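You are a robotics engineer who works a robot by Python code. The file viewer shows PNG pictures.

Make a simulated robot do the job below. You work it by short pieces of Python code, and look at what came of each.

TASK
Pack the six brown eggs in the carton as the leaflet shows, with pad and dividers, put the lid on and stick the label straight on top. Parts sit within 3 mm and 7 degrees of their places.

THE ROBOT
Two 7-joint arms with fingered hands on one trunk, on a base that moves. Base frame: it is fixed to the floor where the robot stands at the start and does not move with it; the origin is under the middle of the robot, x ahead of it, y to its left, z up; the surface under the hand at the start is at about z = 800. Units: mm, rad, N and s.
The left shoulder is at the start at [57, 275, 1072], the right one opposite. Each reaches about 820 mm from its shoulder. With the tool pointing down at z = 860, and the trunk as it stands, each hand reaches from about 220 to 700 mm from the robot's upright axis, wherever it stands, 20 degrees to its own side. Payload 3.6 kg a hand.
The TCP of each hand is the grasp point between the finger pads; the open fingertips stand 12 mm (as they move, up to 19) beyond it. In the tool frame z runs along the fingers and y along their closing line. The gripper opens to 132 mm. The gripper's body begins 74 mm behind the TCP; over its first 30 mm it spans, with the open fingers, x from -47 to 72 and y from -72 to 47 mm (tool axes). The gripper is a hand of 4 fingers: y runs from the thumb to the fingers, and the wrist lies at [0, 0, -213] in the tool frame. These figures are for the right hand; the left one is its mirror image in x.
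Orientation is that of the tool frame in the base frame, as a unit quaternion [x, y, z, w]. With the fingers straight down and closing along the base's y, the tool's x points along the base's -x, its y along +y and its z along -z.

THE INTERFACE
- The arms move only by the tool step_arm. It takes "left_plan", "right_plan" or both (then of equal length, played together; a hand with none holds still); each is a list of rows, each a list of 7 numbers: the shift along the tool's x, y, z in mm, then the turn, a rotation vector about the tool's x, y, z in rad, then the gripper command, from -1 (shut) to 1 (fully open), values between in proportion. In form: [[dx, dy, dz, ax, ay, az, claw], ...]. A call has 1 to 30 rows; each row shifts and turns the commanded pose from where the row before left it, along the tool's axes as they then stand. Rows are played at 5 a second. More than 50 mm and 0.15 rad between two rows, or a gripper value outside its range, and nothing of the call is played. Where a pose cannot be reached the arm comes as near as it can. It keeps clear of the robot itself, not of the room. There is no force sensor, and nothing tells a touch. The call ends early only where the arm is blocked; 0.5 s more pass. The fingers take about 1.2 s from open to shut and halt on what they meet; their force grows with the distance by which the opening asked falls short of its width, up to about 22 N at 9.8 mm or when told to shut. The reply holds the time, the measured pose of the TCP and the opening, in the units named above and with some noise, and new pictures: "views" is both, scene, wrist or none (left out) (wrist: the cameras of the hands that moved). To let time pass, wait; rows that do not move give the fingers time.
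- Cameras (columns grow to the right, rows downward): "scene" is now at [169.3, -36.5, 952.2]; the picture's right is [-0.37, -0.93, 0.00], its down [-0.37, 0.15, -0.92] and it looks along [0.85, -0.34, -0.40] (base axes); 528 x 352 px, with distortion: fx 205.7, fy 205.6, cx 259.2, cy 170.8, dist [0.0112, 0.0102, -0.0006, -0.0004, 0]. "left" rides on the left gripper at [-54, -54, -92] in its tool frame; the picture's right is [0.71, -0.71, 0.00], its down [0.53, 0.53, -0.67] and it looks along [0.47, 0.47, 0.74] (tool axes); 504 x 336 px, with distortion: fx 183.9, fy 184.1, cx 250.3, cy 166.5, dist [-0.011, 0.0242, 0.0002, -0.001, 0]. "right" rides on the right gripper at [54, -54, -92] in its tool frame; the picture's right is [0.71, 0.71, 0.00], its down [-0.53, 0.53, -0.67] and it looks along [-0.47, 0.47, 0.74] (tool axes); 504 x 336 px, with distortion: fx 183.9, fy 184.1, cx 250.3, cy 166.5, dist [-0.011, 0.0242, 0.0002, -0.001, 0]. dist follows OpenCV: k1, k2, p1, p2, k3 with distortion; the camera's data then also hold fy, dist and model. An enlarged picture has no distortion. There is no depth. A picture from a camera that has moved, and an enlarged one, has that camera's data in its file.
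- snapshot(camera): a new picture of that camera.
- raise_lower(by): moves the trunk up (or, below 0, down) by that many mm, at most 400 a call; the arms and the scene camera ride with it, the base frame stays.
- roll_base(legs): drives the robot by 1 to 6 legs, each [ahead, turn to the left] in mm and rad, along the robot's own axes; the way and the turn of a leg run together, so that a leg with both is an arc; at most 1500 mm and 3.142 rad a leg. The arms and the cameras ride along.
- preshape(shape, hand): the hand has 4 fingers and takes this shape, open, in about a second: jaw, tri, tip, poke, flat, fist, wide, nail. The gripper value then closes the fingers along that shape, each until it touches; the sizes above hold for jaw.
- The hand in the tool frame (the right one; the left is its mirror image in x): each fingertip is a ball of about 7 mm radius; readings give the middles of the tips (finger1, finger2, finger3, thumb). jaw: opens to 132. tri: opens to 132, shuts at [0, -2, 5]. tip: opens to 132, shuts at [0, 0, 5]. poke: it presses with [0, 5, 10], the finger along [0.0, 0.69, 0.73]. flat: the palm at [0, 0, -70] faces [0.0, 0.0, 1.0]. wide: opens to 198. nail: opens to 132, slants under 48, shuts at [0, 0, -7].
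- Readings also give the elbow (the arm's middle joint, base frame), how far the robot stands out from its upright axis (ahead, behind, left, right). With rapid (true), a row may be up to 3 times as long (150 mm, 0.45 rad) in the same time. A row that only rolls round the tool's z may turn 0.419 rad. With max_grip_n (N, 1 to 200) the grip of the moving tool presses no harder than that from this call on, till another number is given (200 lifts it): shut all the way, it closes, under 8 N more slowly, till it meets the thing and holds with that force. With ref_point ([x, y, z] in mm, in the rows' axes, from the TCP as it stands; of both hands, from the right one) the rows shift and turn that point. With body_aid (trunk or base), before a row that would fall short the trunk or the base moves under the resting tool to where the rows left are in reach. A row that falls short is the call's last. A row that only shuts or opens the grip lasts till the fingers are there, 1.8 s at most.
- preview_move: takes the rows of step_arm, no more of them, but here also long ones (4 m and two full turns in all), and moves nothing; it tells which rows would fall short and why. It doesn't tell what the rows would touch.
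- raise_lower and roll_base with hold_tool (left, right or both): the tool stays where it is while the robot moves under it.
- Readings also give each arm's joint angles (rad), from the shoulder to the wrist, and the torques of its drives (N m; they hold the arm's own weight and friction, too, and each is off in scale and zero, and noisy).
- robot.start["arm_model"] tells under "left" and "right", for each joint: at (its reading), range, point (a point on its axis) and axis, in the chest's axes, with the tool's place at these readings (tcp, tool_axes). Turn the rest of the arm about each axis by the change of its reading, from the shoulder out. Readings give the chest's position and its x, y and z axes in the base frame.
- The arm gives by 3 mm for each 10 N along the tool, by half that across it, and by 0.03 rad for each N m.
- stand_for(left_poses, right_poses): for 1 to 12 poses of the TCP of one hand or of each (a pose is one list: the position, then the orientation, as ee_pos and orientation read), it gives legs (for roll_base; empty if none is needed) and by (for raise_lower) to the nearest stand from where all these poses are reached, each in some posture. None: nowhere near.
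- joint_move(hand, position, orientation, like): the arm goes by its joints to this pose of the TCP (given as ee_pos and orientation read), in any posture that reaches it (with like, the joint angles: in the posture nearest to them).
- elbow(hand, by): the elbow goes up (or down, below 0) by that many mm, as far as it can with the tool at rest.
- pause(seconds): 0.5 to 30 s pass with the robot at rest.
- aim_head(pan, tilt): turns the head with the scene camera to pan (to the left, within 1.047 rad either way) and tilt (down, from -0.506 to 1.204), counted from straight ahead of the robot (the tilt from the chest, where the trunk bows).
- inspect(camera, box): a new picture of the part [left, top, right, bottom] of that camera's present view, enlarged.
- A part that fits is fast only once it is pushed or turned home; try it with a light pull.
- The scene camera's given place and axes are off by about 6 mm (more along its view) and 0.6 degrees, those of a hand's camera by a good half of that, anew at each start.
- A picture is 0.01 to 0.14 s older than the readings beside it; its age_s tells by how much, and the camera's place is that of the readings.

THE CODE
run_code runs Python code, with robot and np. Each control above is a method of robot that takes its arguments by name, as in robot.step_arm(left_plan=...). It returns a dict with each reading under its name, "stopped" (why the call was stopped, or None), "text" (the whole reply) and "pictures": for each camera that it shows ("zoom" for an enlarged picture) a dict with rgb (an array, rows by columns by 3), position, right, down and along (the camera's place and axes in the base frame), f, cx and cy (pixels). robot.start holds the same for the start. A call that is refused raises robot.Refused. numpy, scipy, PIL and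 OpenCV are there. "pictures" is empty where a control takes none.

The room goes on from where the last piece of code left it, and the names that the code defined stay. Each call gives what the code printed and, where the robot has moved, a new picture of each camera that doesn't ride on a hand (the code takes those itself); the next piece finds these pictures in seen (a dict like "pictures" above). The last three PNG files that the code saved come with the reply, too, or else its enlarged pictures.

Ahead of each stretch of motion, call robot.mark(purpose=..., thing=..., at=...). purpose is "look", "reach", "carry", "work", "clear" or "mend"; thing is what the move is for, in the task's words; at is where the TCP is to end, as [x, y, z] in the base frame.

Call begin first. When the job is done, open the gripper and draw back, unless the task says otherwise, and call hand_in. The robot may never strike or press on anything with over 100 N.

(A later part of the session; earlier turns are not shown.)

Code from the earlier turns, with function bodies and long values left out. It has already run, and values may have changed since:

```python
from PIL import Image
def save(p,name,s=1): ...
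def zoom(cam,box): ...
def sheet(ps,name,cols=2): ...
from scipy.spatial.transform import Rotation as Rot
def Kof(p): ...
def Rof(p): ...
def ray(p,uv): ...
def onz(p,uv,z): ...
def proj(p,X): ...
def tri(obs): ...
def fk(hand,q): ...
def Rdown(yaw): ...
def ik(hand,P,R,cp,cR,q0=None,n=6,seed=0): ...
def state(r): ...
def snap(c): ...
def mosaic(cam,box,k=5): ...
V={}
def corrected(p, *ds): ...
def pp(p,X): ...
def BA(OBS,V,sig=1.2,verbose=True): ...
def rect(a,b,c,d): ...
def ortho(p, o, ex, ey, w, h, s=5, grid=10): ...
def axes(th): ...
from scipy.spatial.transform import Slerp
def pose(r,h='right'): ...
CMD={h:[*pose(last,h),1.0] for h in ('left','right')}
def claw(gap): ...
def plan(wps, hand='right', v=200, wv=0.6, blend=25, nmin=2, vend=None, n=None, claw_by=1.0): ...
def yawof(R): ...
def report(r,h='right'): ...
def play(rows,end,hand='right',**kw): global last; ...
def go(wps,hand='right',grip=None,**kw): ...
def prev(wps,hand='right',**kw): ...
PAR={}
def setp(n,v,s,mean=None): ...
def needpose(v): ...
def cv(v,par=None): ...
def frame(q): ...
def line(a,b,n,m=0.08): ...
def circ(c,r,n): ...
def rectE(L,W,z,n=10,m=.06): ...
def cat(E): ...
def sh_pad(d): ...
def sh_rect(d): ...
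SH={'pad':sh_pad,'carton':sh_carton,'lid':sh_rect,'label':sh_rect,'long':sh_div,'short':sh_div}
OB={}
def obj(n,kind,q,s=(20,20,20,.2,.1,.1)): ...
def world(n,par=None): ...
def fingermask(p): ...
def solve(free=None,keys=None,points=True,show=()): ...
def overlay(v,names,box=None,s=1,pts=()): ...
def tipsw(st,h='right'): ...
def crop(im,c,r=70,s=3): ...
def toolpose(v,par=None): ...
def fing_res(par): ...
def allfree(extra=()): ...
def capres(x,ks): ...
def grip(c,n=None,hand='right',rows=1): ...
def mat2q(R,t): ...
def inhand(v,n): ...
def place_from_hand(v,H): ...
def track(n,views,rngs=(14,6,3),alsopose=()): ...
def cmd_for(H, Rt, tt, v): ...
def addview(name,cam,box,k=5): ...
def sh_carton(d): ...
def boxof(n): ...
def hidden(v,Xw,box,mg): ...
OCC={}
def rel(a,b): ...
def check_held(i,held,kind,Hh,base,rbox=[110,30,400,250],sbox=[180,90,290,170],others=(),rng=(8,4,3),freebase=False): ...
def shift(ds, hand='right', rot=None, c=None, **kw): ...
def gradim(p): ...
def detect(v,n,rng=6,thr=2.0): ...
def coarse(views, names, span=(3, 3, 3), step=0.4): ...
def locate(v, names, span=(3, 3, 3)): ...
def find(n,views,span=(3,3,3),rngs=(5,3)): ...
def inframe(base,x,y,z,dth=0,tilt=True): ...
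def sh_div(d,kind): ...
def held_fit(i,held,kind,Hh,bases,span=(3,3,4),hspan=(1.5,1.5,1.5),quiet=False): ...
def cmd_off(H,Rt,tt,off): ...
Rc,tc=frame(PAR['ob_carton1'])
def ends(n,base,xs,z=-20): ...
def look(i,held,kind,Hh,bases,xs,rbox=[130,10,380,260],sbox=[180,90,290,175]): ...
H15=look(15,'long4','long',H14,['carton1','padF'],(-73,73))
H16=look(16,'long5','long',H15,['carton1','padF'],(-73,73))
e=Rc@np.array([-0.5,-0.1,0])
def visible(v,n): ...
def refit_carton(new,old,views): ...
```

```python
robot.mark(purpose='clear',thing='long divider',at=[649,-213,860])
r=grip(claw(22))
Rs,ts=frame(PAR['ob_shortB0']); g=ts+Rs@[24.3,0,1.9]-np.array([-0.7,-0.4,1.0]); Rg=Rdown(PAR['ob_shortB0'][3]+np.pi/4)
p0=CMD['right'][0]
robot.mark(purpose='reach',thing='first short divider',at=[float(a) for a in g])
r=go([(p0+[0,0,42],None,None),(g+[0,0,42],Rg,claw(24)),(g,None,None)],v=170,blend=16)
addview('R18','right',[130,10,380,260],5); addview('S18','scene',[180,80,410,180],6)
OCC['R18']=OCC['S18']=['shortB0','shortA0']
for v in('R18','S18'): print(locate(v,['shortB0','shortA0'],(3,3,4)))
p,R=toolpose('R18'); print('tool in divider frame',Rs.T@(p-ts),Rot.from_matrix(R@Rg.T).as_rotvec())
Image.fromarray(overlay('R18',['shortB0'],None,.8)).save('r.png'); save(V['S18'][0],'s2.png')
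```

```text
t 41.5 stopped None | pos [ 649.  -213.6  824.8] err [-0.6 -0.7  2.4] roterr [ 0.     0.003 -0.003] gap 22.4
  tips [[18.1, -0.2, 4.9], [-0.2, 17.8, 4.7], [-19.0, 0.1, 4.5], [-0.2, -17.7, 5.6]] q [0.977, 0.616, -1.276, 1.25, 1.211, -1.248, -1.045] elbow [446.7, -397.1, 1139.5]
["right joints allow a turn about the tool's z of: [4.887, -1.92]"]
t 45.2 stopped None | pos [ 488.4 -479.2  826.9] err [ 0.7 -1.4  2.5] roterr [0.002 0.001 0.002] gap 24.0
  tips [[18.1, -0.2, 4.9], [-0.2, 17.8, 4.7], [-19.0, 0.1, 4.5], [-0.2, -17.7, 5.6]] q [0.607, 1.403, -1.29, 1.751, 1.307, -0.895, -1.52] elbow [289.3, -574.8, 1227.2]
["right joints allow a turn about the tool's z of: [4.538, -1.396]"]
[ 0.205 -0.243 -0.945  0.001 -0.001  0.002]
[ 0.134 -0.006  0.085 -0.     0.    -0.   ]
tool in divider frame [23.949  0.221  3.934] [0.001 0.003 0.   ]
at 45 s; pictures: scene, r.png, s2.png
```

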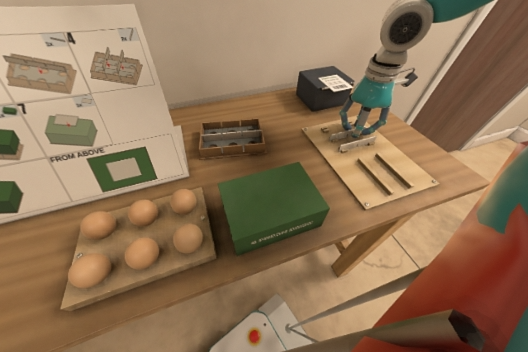

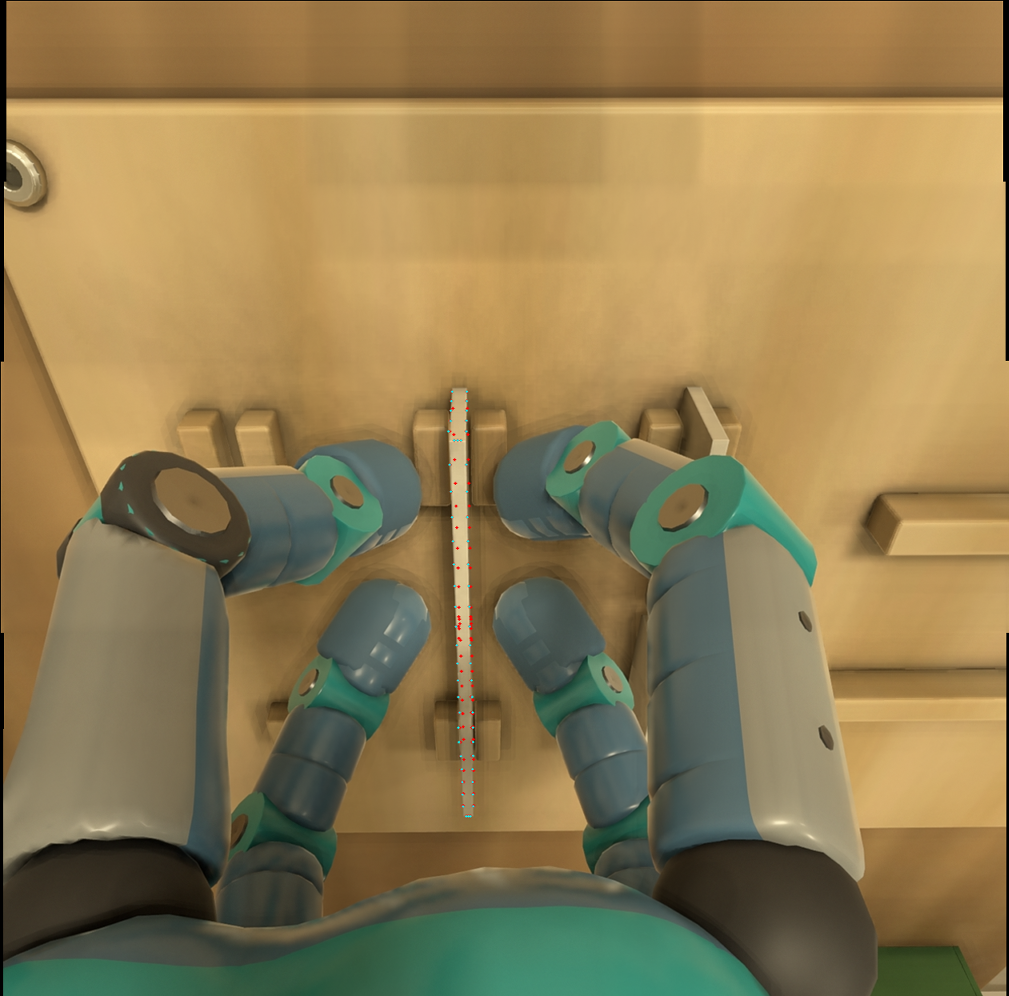

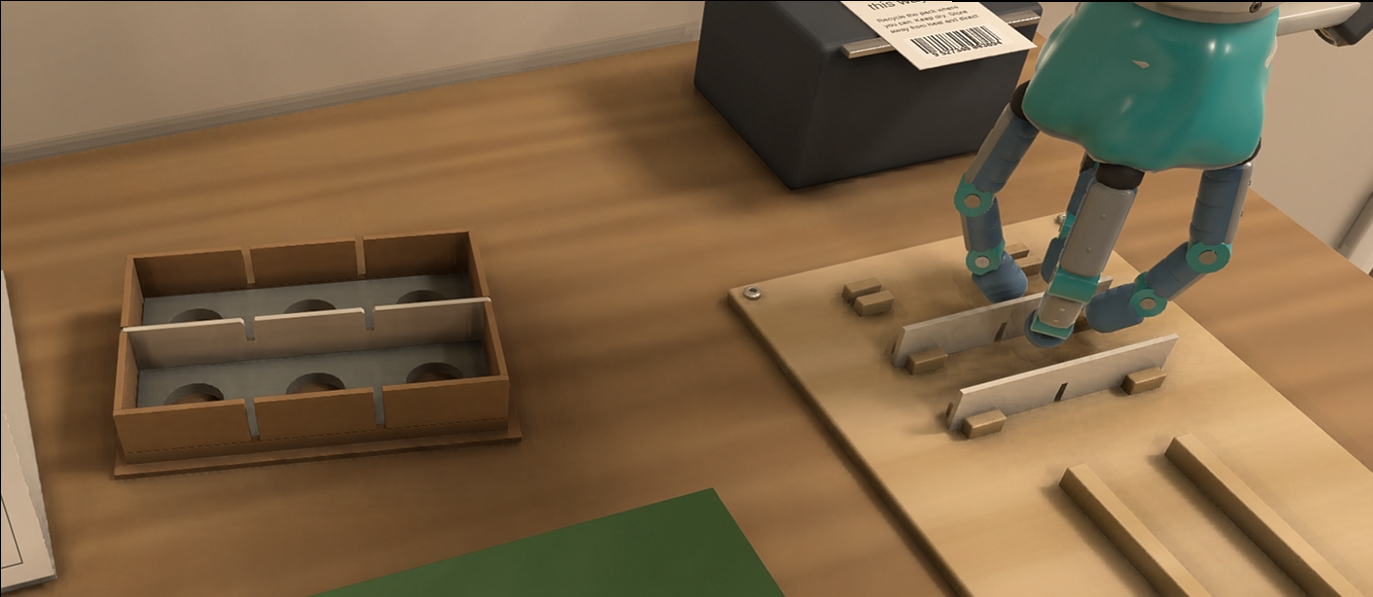

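```python
Hs=inhand('R18','shortB0'); Hs=(Hs[0],Hs[1]-[0,0,2.5+0.9])
r=shift([[0,0,-1.5],[0,0,-2.5]],c=claw(18))
r=grip(-1,10)
robot.mark(purpose='carry',thing='first short divider',at=[638,-181,827])
r=go([(CMD['right'][0]+[0,0,30],None,None)],v=60)
addview('R19','right',[130,10,380,260],5); addview('S19','scene',[180,80,410,180],6)
H19=held_fit(19,'sB1','short',Hs,['shortA0','carton2'],hspan=(2,1.5,2.1))
OCC['S19']=['carton2']; locate('S19',['carton2']); obj('longF','long',inframe('carton2',0,0,0),(2,.3,.05,.005,.01,.001)); find('longF',['S19'],(1.2,.4,0)); rel('longF','carton2')
Image.fromarray(overlay('R19',['sB1'],None,.8)).save('r.png'); Image.fromarray(overlay('S19',['sB1','longF'])).save('s2.png')
```

```text
t 46.1 stopped None | pos [ 487.7 -477.8  824.1] err [0.  0.  2.2] roterr [-0.001  0.002  0.002] gap 20.9
  tips [[10.5, -0.4, 1.7], [-0.2, 10.9, 1.6], [-12.0, -0.2, 2.5], [-0.1, -13.1, 3.0]] q [0.606, 1.396, -1.29, 1.745, 1.302, -0.894, -1.518] elbow [288.8, -570.1, 1225.8]
["right joints allow a turn about the tool's z of: [4.538, -1.396]"]
t 46.8 stopped None | pos [ 487.7 -477.6  824.3] err [0.  0.2 2.4] roterr [0.    0.    0.002] gap 16.4
  tips [[8.1, 0.2, 2.4], [0.3, 8.6, 2.9], [-8.6, -0.5, 2.4], [0.3, -9.1, 2.2]] q [0.606, 1.398, -1.29, 1.745, 1.302, -0.894, -1.518] elbow [288.8, -570.1, 1225.8]
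["right joints allow a turn about the tool's z of: [4.538, -1.396]"]
t 48.3 stopped None | pos [ 487.7 -478.3  854.7] err [ 0.  -0.5  2.8] roterr [0.    0.    0.002] gap 15.9
  tips [[8.1, 0.2, 2.4], [0.3, 8.6, 2.9], [-8.6, -0.5, 2.4], [0.3, -9.1, 2.2]] q [0.628, 1.463, -1.267, 1.82, 1.335, -0.932, -1.513] elbow [282.3, -576.6, 1247.0]
["right joints allow a turn about the tool's z of: [4.538, -1.396]"]
ob_sB1 [ 493.6196 -455.6358  854.2333   -0.2526   -0.0271   -0.0115] sd [0.1108 0.1497 0.1637 0.0018 0.0069 0.0033]
pose_R19 [ 0.2943  0.4018  0.0419  0.0002 -0.0001  0.0007] sd [0.2495 0.2649 0.2451 0.0014 0.0015 0.0015]
pose_S19 [ 0.1606  0.0227  0.3168  0.0004 -0.      0.0009] sd [0.4288 0.4425 0.214  0.0009 0.0008 0.0003]
{'R19:sB1': (43, 0.37), 'R19:shortA0': (39, 0.18), 'R19:carton2': (2, 1.11), 'S19:sB1': (50, 0.33), 'S19:shortA0': (84, 0.13), 'S19:carton2': (137, 0.24)}
moved in hand (own axes) [1.29 0.65 0.06] [-0.03  -0.011  0.015]
true-cmd [-0.51  0.47  2.78] [-0.  0. -0.]
longF [ 648.8861 -213.8707  826.4181   -0.4719    0.007    -0.    ] [('S19', 80)]
longF in carton2 [0.15 0.1  0.  ] [ 0.007 -0.     0.001]
at 48 s; pictures: scene, r.png, s2.png
```

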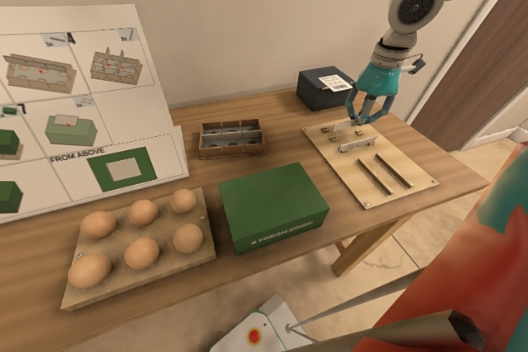

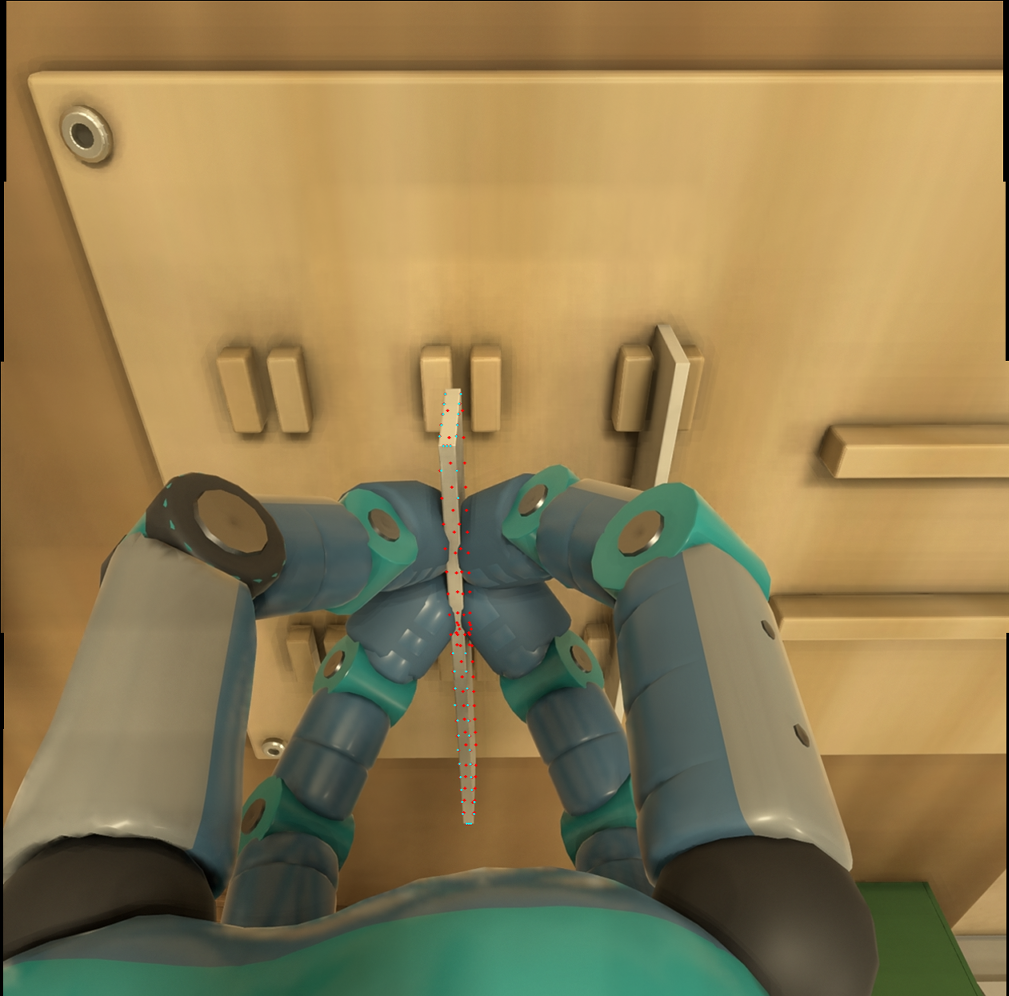

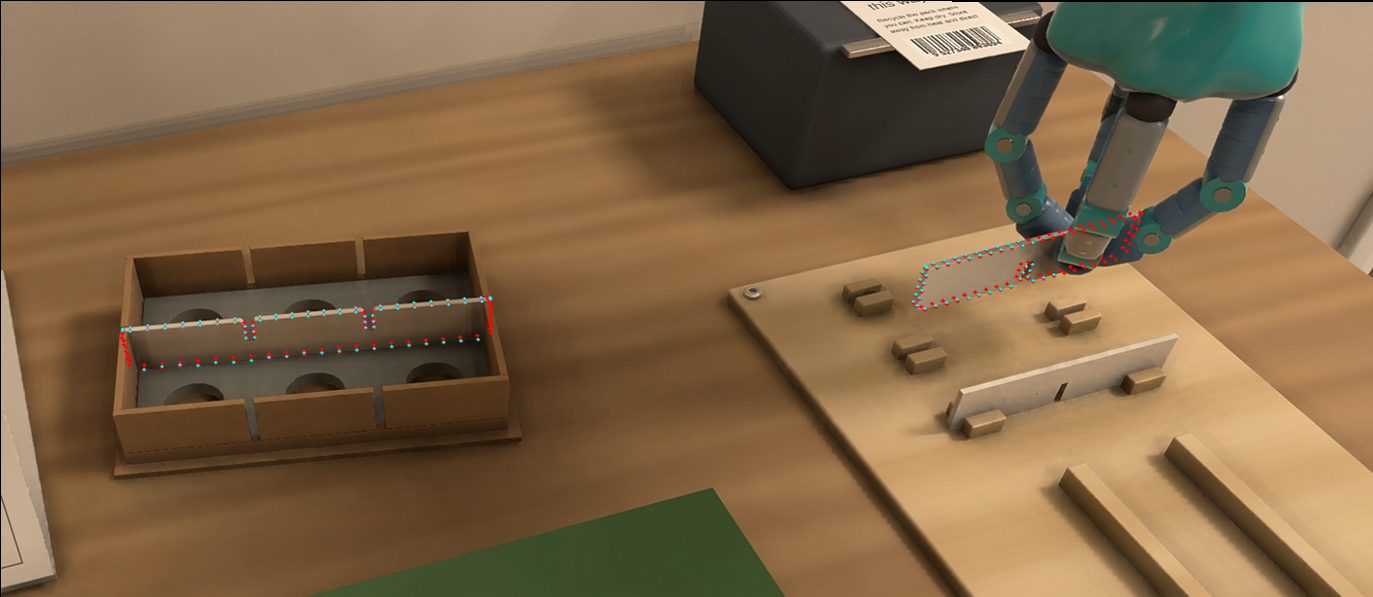

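```python
def short_target(base,x,z):
    Rc,tc=frame(PAR['ob_'+base]); Rt,_=frame([0,0,0,PAR['ob_'+base][3]-np.pi/2]); return Rt,tc+Rc@[x,0,z]
OFFC=(np.array([-0.3,-0.3,2.4]),np.array([0.001,0.002,0.001]))
Rt,tt=short_target('carton2',-24.2,24); cp_,cR_=cmd_off(H19,Rt,tt,OFFC); p0=CMD['right'][0]; R0c=CMD['right'][1]
Rm=Slerp([0,1],Rot.from_matrix([R0c,cR_]))(0.08).as_matrix()
W=[(p0+[5,25,22],Rm,None),(cp_+[0,0,32],cR_,None),(cp_,None,None)]
prev(W,v=140,blend=14,wv=0.68)
r=go(W,v=140,blend=14,wv=0.68)
def ends_s(n,base,x0):
    Ra,ta=frame(PAR['ob_'+n]);Rb,tb=frame(PAR['ob_'+base]); Rt,tt=short_target(base,x0,0)
    print('turn error (carton axes)',(Rb.T@Rot.from_matrix(Ra@Rt.T).as_rotvec()).round(4))
    for nm,x in(('near',48.6),('mid',0),('far',-48.6)): print('  lower edge',nm,(Rb.T@(ta+Ra@[x,0,-20]-tt)-[0,-x,0]).round(2))
def look_s(i,held,Hh,bases,x0,rbox=[130,10,380,260],sbox=[180,85,290,175]):
    addview('R%d'%i,'right',rbox,5); addview('S%d'%i,'scene',sbox,6)
    Hn=held_fit(i,held,'short',Hh,bases,hspan=(.6,.6,.6)); ends_s(held,bases[0],x0); return Hn
H20=look_s(20,'sB2',H19,['carton2','longF','padF'],-24.2)
Image.fromarray(overlay('R20',['sB2','carton2','longF'])).save('r.png'); Image.fromarray(overlay('S20',['sB2'],None,1.5)).save('s2.png')
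```

```text
20 [16.731 22.981 11.485  0.002  0.001  0.122]
every row is in reach
right fingertips at the last pose, as now bent (base frame): [[638.0, -174.0, 848.0], [648.0, -179.0, 848.0], [643.0, -190.0, 848.0], [632.0, -184.0, 848.0]]
t 52.8 stopped None | pos [ 639.6 -181.9  851.4] err [-0.8 -1.1  3.2] roterr [ 0.    -0.003 -0.003] gap 15.8
  tips [[7.3, -1.2, 2.6], [0.3, 8.6, 2.9], [-8.6, -0.5, 2.4], [0.3, -9.1, 2.2]] q [0.939, 0.559, -1.133, 1.342, 1.079, -1.419, 0.625] elbow [444.1, -383.7, 1129.7]
["right joints allow a turn about the tool's z of: [3.142, -3.665]"]
ob_sB2 [ 659.1221 -191.9099  851.2872   -2.0382    0.0133    0.0169] sd [0.2886 0.1682 0.3676 0.0012 0.0056 0.0037]
pose_R20 [ 0.0509  0.5149  0.0733 -0.002   0.0006 -0.002 ] sd [0.2    0.169  0.1075 0.0011 0.0012 0.0007]
pose_S20 [ 0.2089  0.0935  0.5262  0.001   0.0002 -0.001 ] sd [0.4731 0.443  0.3769 0.0009 0.001  0.0009]
{'R20:sB2': (45, 0.23), 'R20:carton2': (65, 0.49), 'R20:longF': (17, 0.54), 'R20:padF': (40, 0.96), 'S20:sB2': (51, 0.1), 'S20:carton2': (105, 0.23), 'S20:longF': (56, 0.16), 'S20:padF': (33, 0.58)}
moved in hand (own axes) [ 0.23 -0.18  0.5 ] [0.015 0.009 0.005]
true-cmd [-0.94 -0.33  2.6 ] [-0.001 -0.006  0.001]
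turn error (carton axes) [ 0.017 -0.013  0.005]
  lower edge near [ 0.66 -0.44  4.06]
  lower edge mid [ 0.4  -0.44  4.88]
  lower edge far [ 0.14 -0.45  5.7 ]
at 53 s; pictures: scene, r.png, s2.png
```

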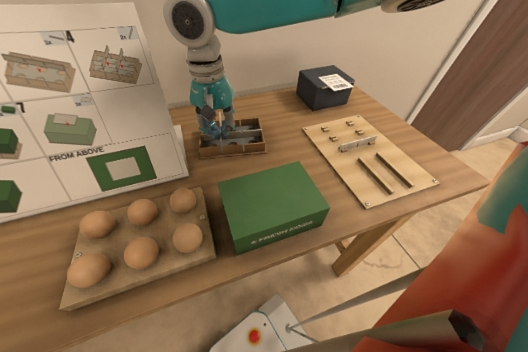

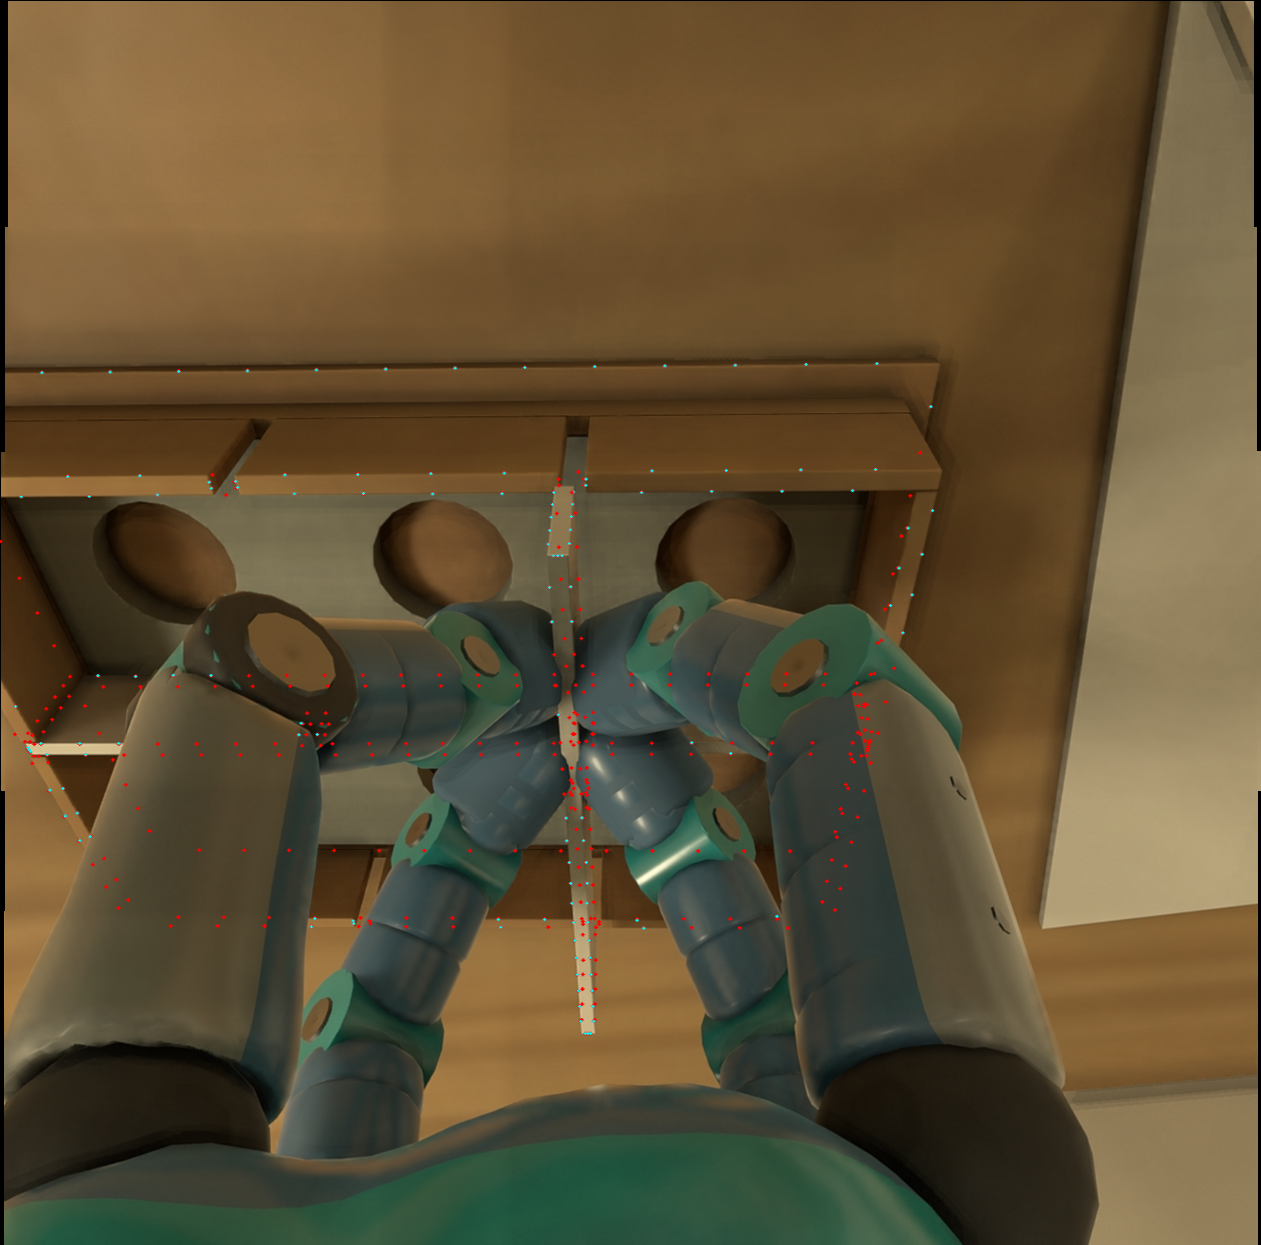

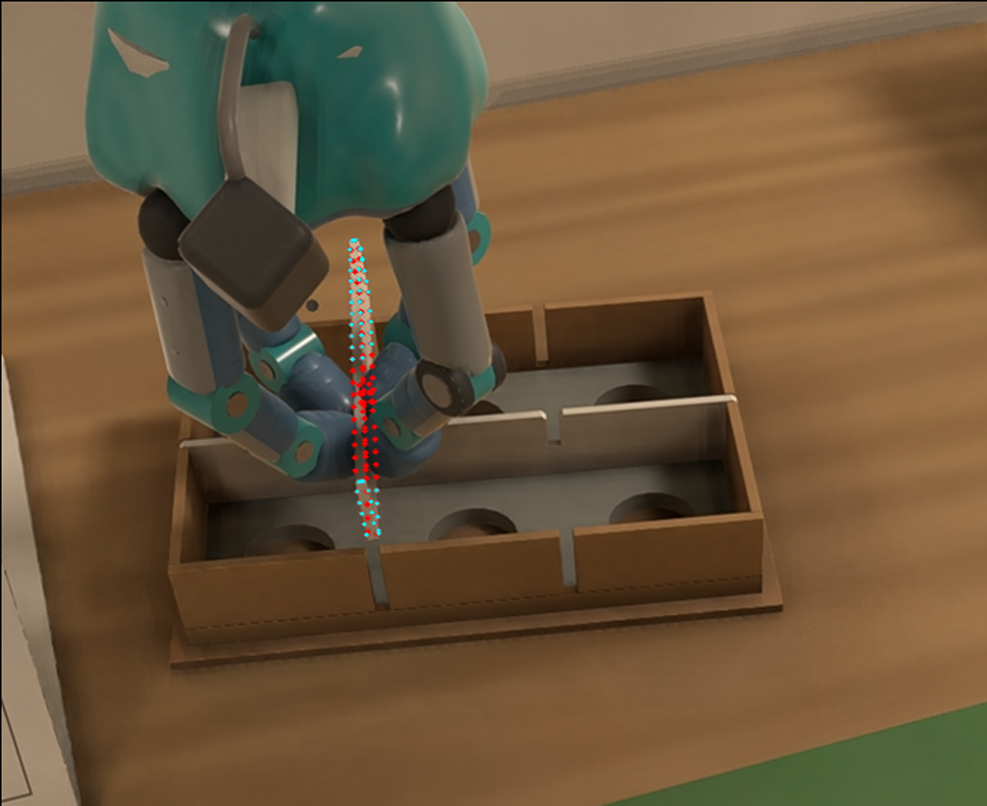

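```python
OCC['R17']=['carton2','long6']; obj('padF','pad',inframe('carton2',0,-.28,-20.2,tilt=False)); find('padF',['R17'],(1,1,0)); rel('padF','carton2')
H20=held_fit(20,'sB2','short',H19,['carton2','longF','padF'],hspan=(.6,.6,.6)); ends_s('sB2','carton2',-24.2)
sheet([overlay('R20',['sB2','carton2'],[510,440,640,580],5),overlay('S20',['sB2','carton2'],[200,300,300,420],6)],'a.png')
```

```text
padF [ 648.638  -213.5778  806.1813   -0.4732] [('R17', 45)]
padF in carton2 [  0.    -0.26 -20.23] [ 0.     0.    -0.001]
ob_sB2 [ 659.0426 -191.9958  851.3258   -2.0383    0.0119    0.0156] sd [0.282  0.1674 0.3635 0.0012 0.0058 0.0037]
pose_R20 [ 0.0324  0.7271  0.02   -0.0005 -0.0001 -0.002 ] sd [0.1905 0.16   0.0936 0.001  0.0011 0.0006]
pose_S20 [ 0.2422 -0.0034  0.5408  0.0007  0.0002 -0.0007] sd [0.4704 0.437  0.3655 0.0009 0.001  0.0009]
{'R20:sB2': (45, 0.24), 'R20:carton2': (65, 0.44), 'R20:longF': (17, 0.74), 'R20:padF': (44, 0.3), 'S20:sB2': (51, 0.12), 'S20:carton2': (106, 0.23), 'S20:longF': (56, 0.23), 'S20:padF': (36, 0.18)}
moved in hand (own axes) [ 0.23 -0.18  0.51] [0.013 0.009 0.006]
true-cmd [-1.01 -0.41  2.67] [-0.    -0.004  0.001]
turn error (carton axes) [ 0.016 -0.012  0.005]
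  lower edge near [ 0.74 -0.5   4.16]
  lower edge mid [ 0.49 -0.5   4.92]
  lower edge far [ 0.23 -0.51  5.67]
at 53 s; pictures: a.png
```

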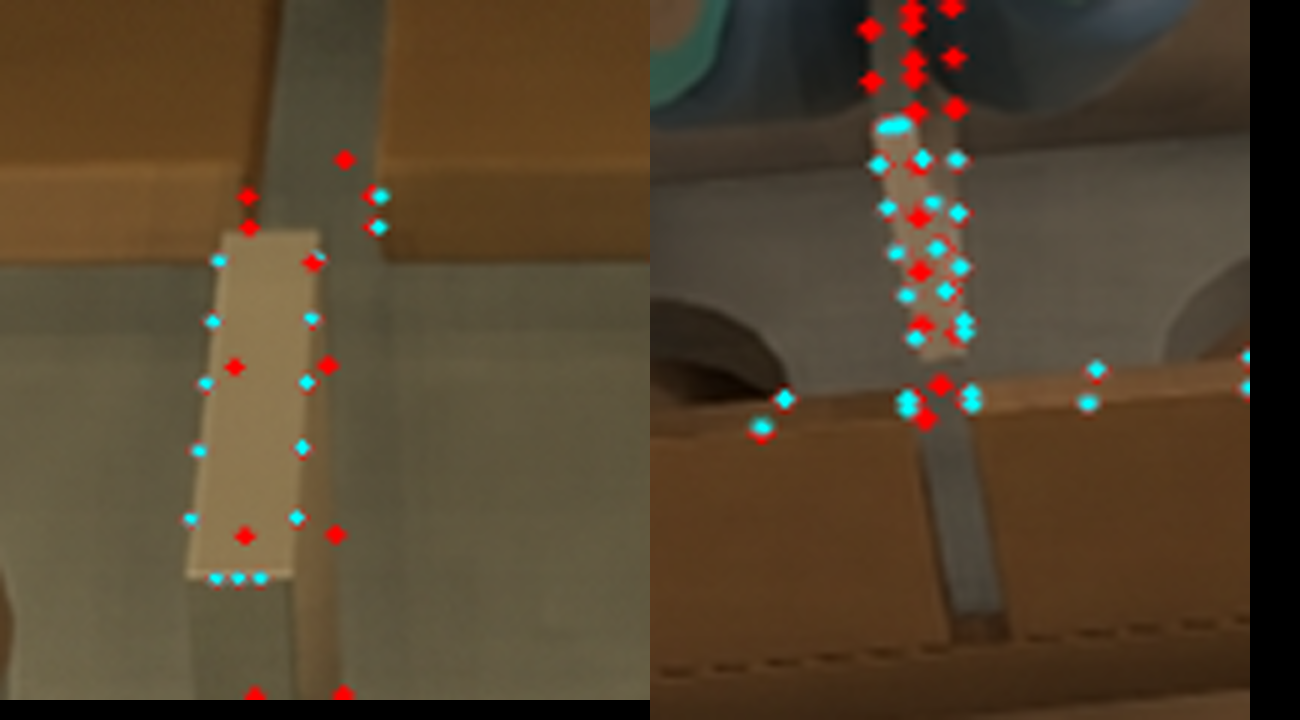

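```python
Rc,tc=frame(PAR['ob_carton2']); e=Rc@np.array([-0.65,0.5,0])
r=shift([e+[0,0,-.3],e+[0,0,-1.6],e+[0,0,-3.0]],rot=[0,0,-0.004])
H21=look_s(21,'sB3',H20,['carton2','longF','padF'],-24.2)
sheet([overlay('R21',['sB3','carton2'],[510,440,640,580],5),overlay('S21',[],[200,300,300,420],6)],'a.png')
```

```text
t 54.1 stopped None | pos [ 641.3 -180.5  847.1] err [ 0.2 -0.   1.9] roterr [-0.002 -0.006  0.001] gap 16.4
  tips [[7.3, -1.2, 2.6], [0.3, 8.6, 2.9], [-8.6, -0.5, 2.4], [0.3, -9.1, 2.2]] q [0.951, 0.557, -1.159, 1.326, 1.091, -1.4, 0.627] elbow [446.4, -381.5, 1130.9]
["right joints allow a turn about the tool's z of: [3.142, -3.665]"]
ob_sB3 [ 660.2127 -191.0415  847.3049   -2.0312    0.0129    0.0109] sd [0.2809 0.1681 0.3656 0.0012 0.0058 0.0037]
pose_R21 [-0.6903 -0.8254  0.5516  0.0006 -0.0001 -0.0027] sd [0.192  0.1597 0.0944 0.001  0.0011 0.0006]
pose_S21 [ 0.1071 -0.0838  0.515   0.0008  0.0004 -0.0008] sd [0.4731 0.4384 0.3691 0.0009 0.001  0.0009]
{'R21:sB3': (45, 0.19), 'R21:carton2': (59, 0.34), 'R21:longF': (23, 0.69), 'R21:padF': (40, 0.27), 'S21:sB3': (52, 0.14), 'S21:carton2': (103, 0.17), 'S21:longF': (52, 0.29), 'S21:padF': (32, 0.11)}
moved in hand (own axes) [-0.14 -0.09 -0.07] [-0.    -0.002  0.008]
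true-cmd [-0.74  0.19  1.77] [-0.001 -0.002  0.004]
turn error (carton axes) [ 0.011 -0.013  0.012]
  lower edge near [-0.28  0.02  0.37]
  lower edge mid [-0.88  0.01  0.89]
  lower edge far [-1.47  0.01  1.42]
at 54 s; pictures: scene, a.png
```

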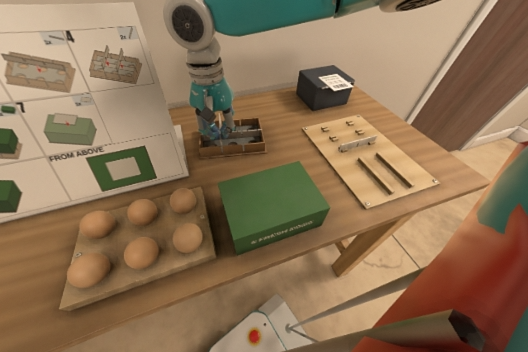

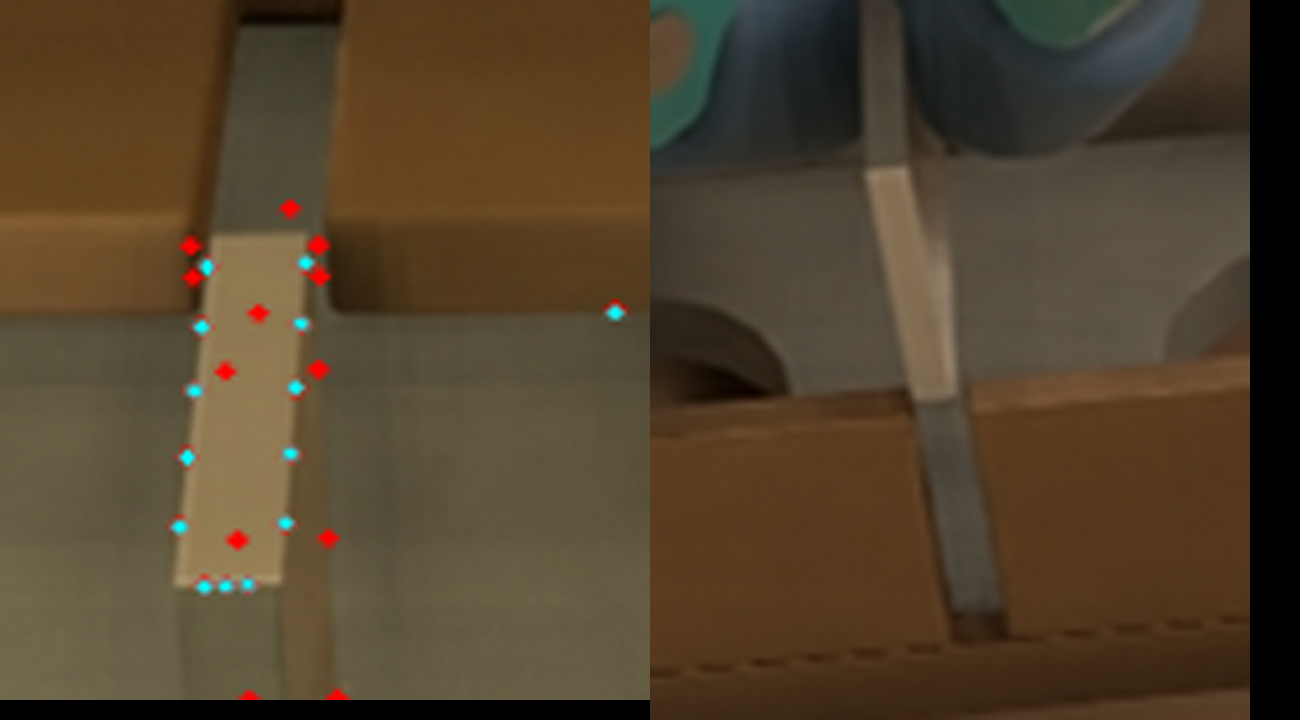

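```python
e=Rc@np.array([0.45,0,0])
r=shift([e*.5+[0,0,-.3],e+[0,0,-.7]],rot=[0,0,-0.012])
H22=look_s(22,'sB4',H21,['carton2','longF','padF'],-24.2)
sheet([overlay('R22',['sB4','carton2'],[510,440,640,580],5),overlay('R22',['sB4','carton2'],[520,900,650,1040],5),overlay('S22',[],[190,150,310,420],2.6)],'a.png',3)
```

```text
t 55.0 stopped None | pos [ 641.9 -181.   846. ] err [ 1.  -0.1  1.5] roterr [-0.001 -0.005  0.005] gap 16.3
  tips [[7.3, -1.2, 2.6], [0.3, 8.6, 2.9], [-8.6, -0.5, 2.4], [-0.6, -10.5, 2.2]] q [0.948, 0.557, -1.157, 1.326, 1.091, -1.4, 0.634] elbow [449.2, -381.1, 1127.3]
["right joints allow a turn about the tool's z of: [3.142, -3.665]"]
ob_sB4 [ 660.1131 -192.198   846.937    -2.0415    0.0176    0.0149] sd [0.2769 0.1684 0.3633 0.0012 0.0057 0.0037]
pose_R22 [ 0.5045 -0.6951  0.4413 -0.0004 -0.0002 -0.0021] sd [0.1855 0.1524 0.0909 0.001  0.0011 0.0006]
pose_S22 [ 0.1329 -0.0686  0.5601  0.0006  0.0003 -0.0007] sd [0.474  0.437  0.3687 0.0009 0.001  0.0009]
{'R22:sB4': (45, 0.18), 'R22:carton2': (59, 0.37), 'R22:longF': (21, 0.76), 'R22:padF': (43, 0.27), 'S22:sB4': (52, 0.17), 'S22:carton2': (104, 0.19), 'S22:longF': (53, 0.23), 'S22:padF': (33, 0.14)}
moved in hand (own axes) [ 0.1  -0.05  0.06] [ 0.005  0.004 -0.001]
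true-cmd [-0.46 -0.47  2.04] [-0.    -0.002  0.007]
turn error (carton axes) [ 0.015 -0.018  0.002]
  lower edge near [ 0.39  0.53 -0.19]
  lower edge mid [0.29 0.53 0.53]
  lower edge far [0.2  0.52 1.25]
at 55 s; pictures: scene, a.png
```

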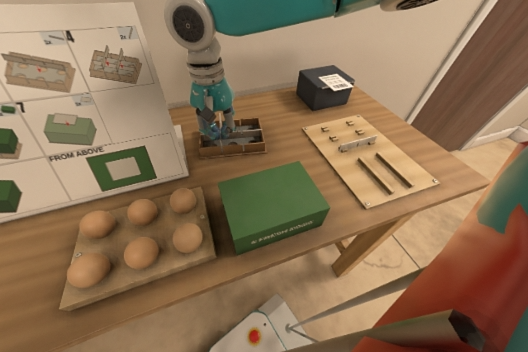

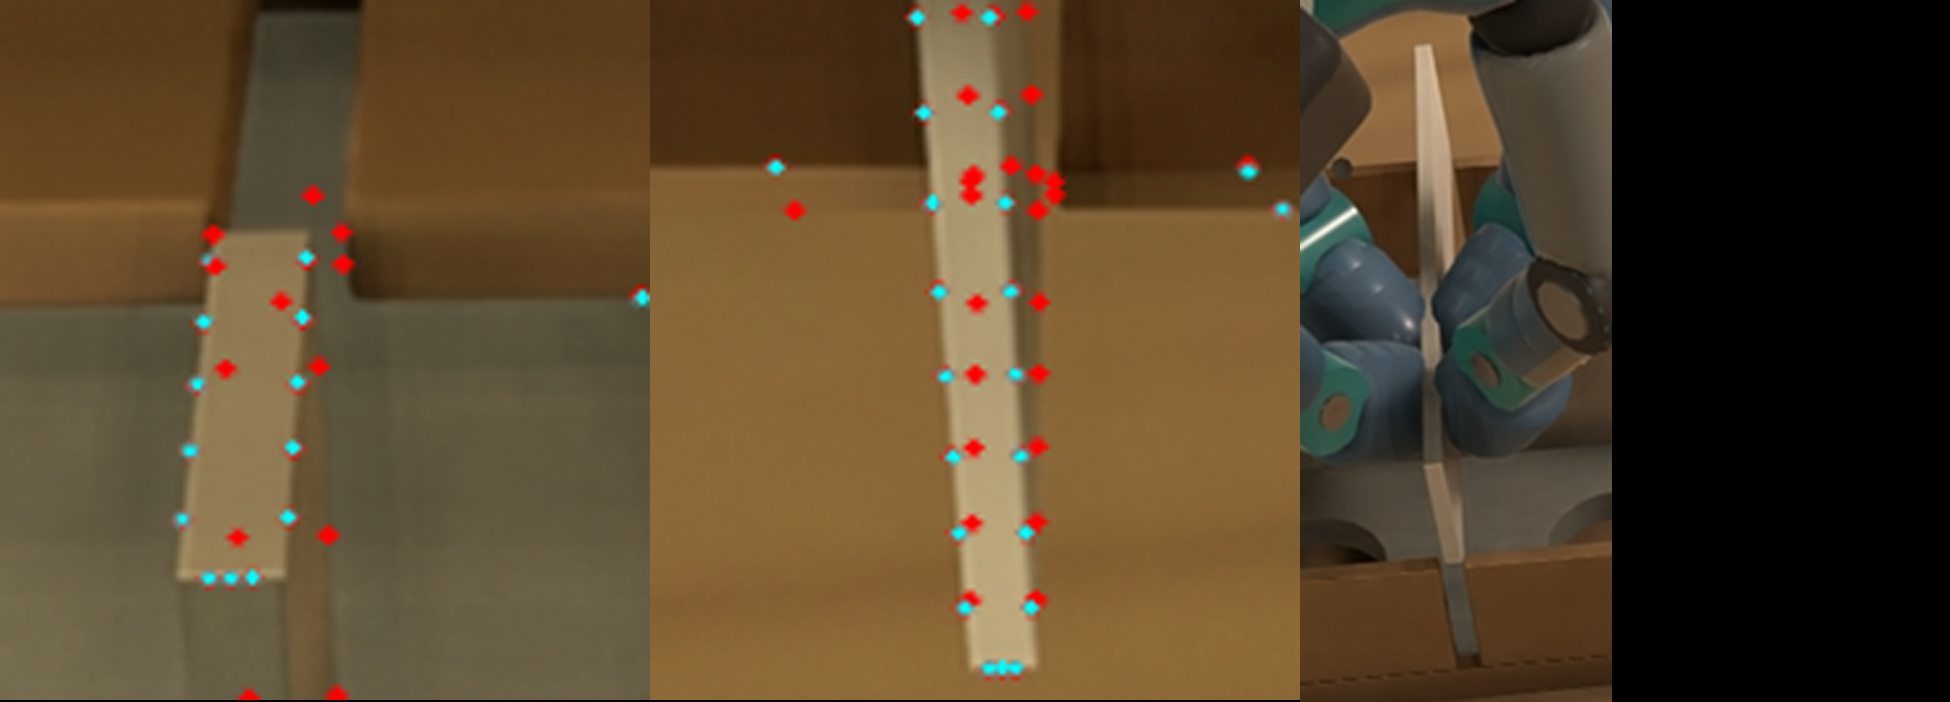

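```python
e=Rc@np.array([-0.35,-0.45,0])
r=shift([e+[0,0,-.5],e+[0,0,-1.6],e+[0,0,-3],e+[0,0,-4.5]])
H23=look_s(23,'sB5',H22,['carton2','longF','padF'],-24.2)
sheet([overlay('R23',['sB5','carton2'],[510,440,640,580],5),overlay('R23',['sB5','carton2'],[520,900,650,1040],5),overlay('S23',[],[190,150,310,420],2.6)],'a.png',3)
```

```text
t 56.3 stopped None | pos [ 638.8 -181.2  841.6] err [-1.9 -0.9  1.6] roterr [-0.001 -0.002  0.001] gap 16.2
  tips [[7.3, -1.2, 2.6], [0.1, 7.4, 2.2], [-8.6, -0.5, 2.4], [-0.6, -10.5, 2.2]] q [0.942, 0.552, -1.157, 1.319, 1.086, -1.395, 0.635] elbow [447.2, -378.6, 1124.4]
["right joints allow a turn about the tool's z of: [3.142, -3.665]"]
ob_sB5 [ 659.0133 -191.8682  842.5546   -2.0441    0.012    -0.0004] sd [0.2772 0.1714 0.3653 0.0013 0.0061 0.0037]
pose_R23 [ 0.343   0.0569  0.982   0.0005  0.0002 -0.0016] sd [0.1867 0.1502 0.0922 0.001  0.0011 0.0007]
pose_S23 [ 0.1306 -0.0495  0.5009  0.0006  0.0001 -0.0011] sd [0.4752 0.4368 0.3718 0.0009 0.001  0.0009]
{'R23:sB5': (44, 0.2), 'R23:carton2': (59, 0.3), 'R23:longF': (20, 0.68), 'R23:padF': (35, 0.2), 'S23:sB5': (51, 0.18), 'S23:carton2': (104, 0.19), 'S23:longF': (43, 0.2), 'S23:padF': (33, 0.15)}
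moved in hand (own axes) [-0.14  0.09 -0.54] [-0.006 -0.015  0.002]
true-cmd [-1.35 -0.41  2.71] [-0.001 -0.001  0.002]
turn error (carton axes) [-0.    -0.012 -0.001]
  lower edge near [ 0.35 -0.91 -3.84]
  lower edge mid [ 0.39 -0.91 -3.86]
  lower edge far [ 0.43 -0.91 -3.88]
at 56 s; pictures: scene, a.png
```

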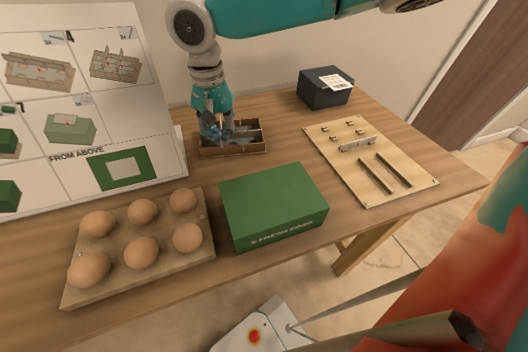

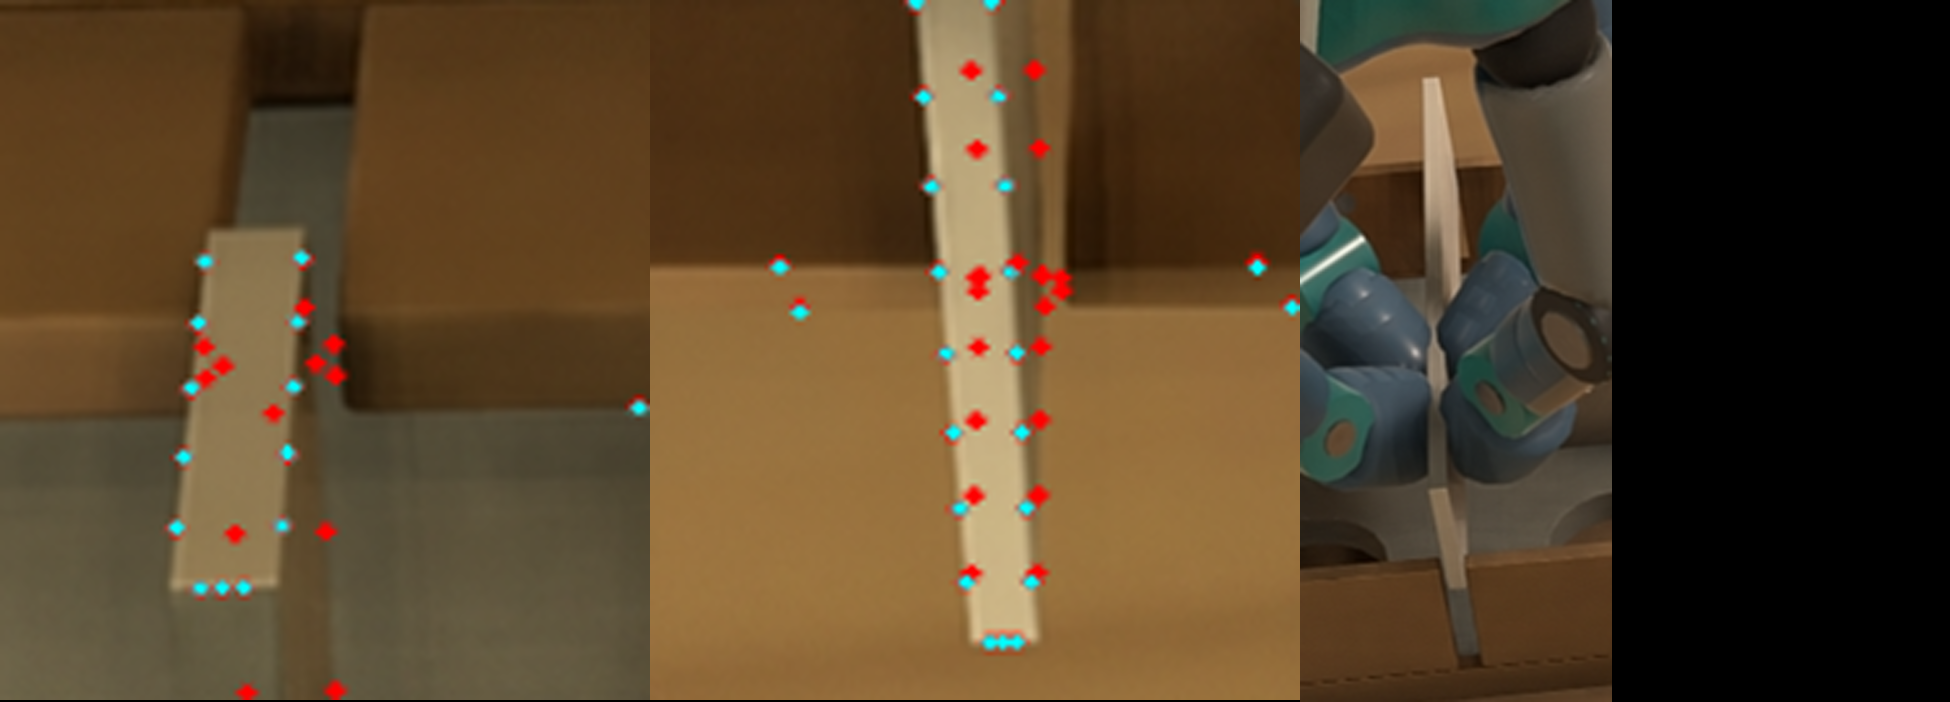

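```python
e=Rc@np.array([-0.3,0.75,0])
r=shift([e+[0,0,-1],e+[0,0,-3.2],e+[0,0,-5.5],e+[0,0,-7.5],e+[0,0,-9]])
H24=look_s(24,'sB6',H23,['carton2','longF','padF'],-24.2)
sheet([overlay('R24',['sB6','carton2'],[510,440,640,580],5),overlay('S24',[],[90,150,410,450],2.3)],'a.png',3)
```

```text
t 57.8 stopped None | pos [ 641.7 -182.1  833.2] err [ 0.2 -1.7  2.2] roterr [-0.001 -0.002  0.001] gap 16.1
  tips [[7.3, -1.2, 2.6], [-0.1, 7.5, 1.5], [-8.6, -0.5, 2.4], [-0.6, -10.5, 2.2]] q [0.934, 0.536, -1.162, 1.281, 1.079, -1.374, 0.616] elbow [444.6, -374.5, 1125.1]
["right joints allow a turn about the tool's z of: [3.142, -3.665]"]
ob_sB6 [ 660.539  -192.1595  833.1572   -2.0457    0.0148    0.0137] sd [0.2913 0.1805 0.3877 0.0013 0.0103 0.004 ]
pose_R24 [-0.4525 -0.1366 -0.6831 -0.0009  0.001  -0.0021] sd [0.1917 0.139  0.0953 0.001  0.0012 0.0007]
pose_S24 [ 0.1056  0.0852  0.3183  0.0001 -0.0001 -0.0017] sd [0.4786 0.4412 0.372  0.0009 0.001  0.001 ]
{'R24:sB6': (39, 0.11), 'R24:carton2': (57, 0.4), 'R24:longF': (13, 1.31), 'R24:padF': (26, 0.54), 'S24:sB6': (42, 0.15), 'S24:carton2': (108, 0.2), 'S24:longF': (42, 0.51), 'S24:padF': (29, 0.28)}
moved in hand (own axes) [0.26 0.   0.55] [ 0.001  0.014 -0.002]
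true-cmd [-0.41 -0.76  1.76] [-0.002 -0.     0.003]
turn error (carton axes) [ 0.014 -0.015 -0.002]
  lower edge near [ -0.1    0.87 -13.92]
  lower edge mid [  0.01   0.86 -13.25]
  lower edge far [  0.12   0.86 -12.59]
at 58 s; pictures: scene
```

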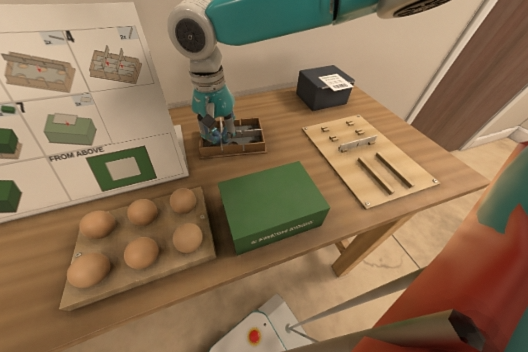

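```python
e=Rc@np.array([0,-0.6,0])
r=shift([e+[0,0,-1.5],e+[0,0,-4],e+[0,0,-6.3],e+[0,0,-7.6]])
addview('R25','right',[130,10,380,260],5); addview('S25','scene',[180,85,290,175],6)
OCC['R25']=OCC['S25']=['carton2','longF']
refit_carton('carton3','carton2',['R25','S25'])
H25=held_fit(25,'sB7','short',H24,['carton3'],hspan=(.9,.9,.9)); ends_s('sB7','carton3',-24.2)
sheet([overlay('R25',['sB7','carton3'],[400,380,800,1100],1),overlay('S25',[],[90,150,560,480],2)],'b.png',3)
```

```text
t 59.2 stopped None | pos [ 641.1 -179.7  826. ] err [0.2 0.4 2.6] roterr [-0.001 -0.002  0.001] gap 16.3
  tips [[7.3, -1.2, 2.6], [-0.1, 7.5, 1.5], [-8.6, -0.5, 2.4], [-0.6, -10.5, 2.2]] q [0.929, 0.524, -1.166, 1.264, 1.07, -1.363, 0.613] elbow [445.1, -375.6, 1122.7]
["right joints allow a turn about the tool's z of: [3.142, -3.665]"]
carton3 [ 649.13   -212.2086  826.4155   -0.4761]
ob_sB7 [ 660.2021 -190.1854  826.6123   -2.0484    0.0189   -0.0032] sd [0.3309 0.1989 0.4327 0.0016 0.0142 0.0043]
pose_R25 [-0.4206 -0.9234  1.0294  0.0008  0.0003 -0.0003] sd [0.2134 0.1446 0.1156 0.0011 0.0014 0.0008]
pose_S25 [-0.3426  0.1701  0.1422 -0.0004 -0.0012 -0.0001] sd [0.4869 0.4654 0.3882 0.001  0.001  0.0011]
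{'R25:sB7': (35, 0.11), 'R25:carton3': (53, 0.4), 'S25:sB7': (34, 0.08), 'S25:carton3': (108, 0.16)}
moved in hand (own axes) [-0.28  0.01 -0.25] [ 0.006 -0.017 -0.001]
true-cmd [-0.43  1.12  3.05] [-0.001 -0.002  0.001]
turn error (carton axes) [-0.003 -0.019 -0.002]
  lower edge near [ -0.15  -0.32 -19.64]
  lower edge mid [ -0.07  -0.32 -19.8 ]
  lower edge far [  0.01  -0.32 -19.96]
at 59 s; pictures: scene
```

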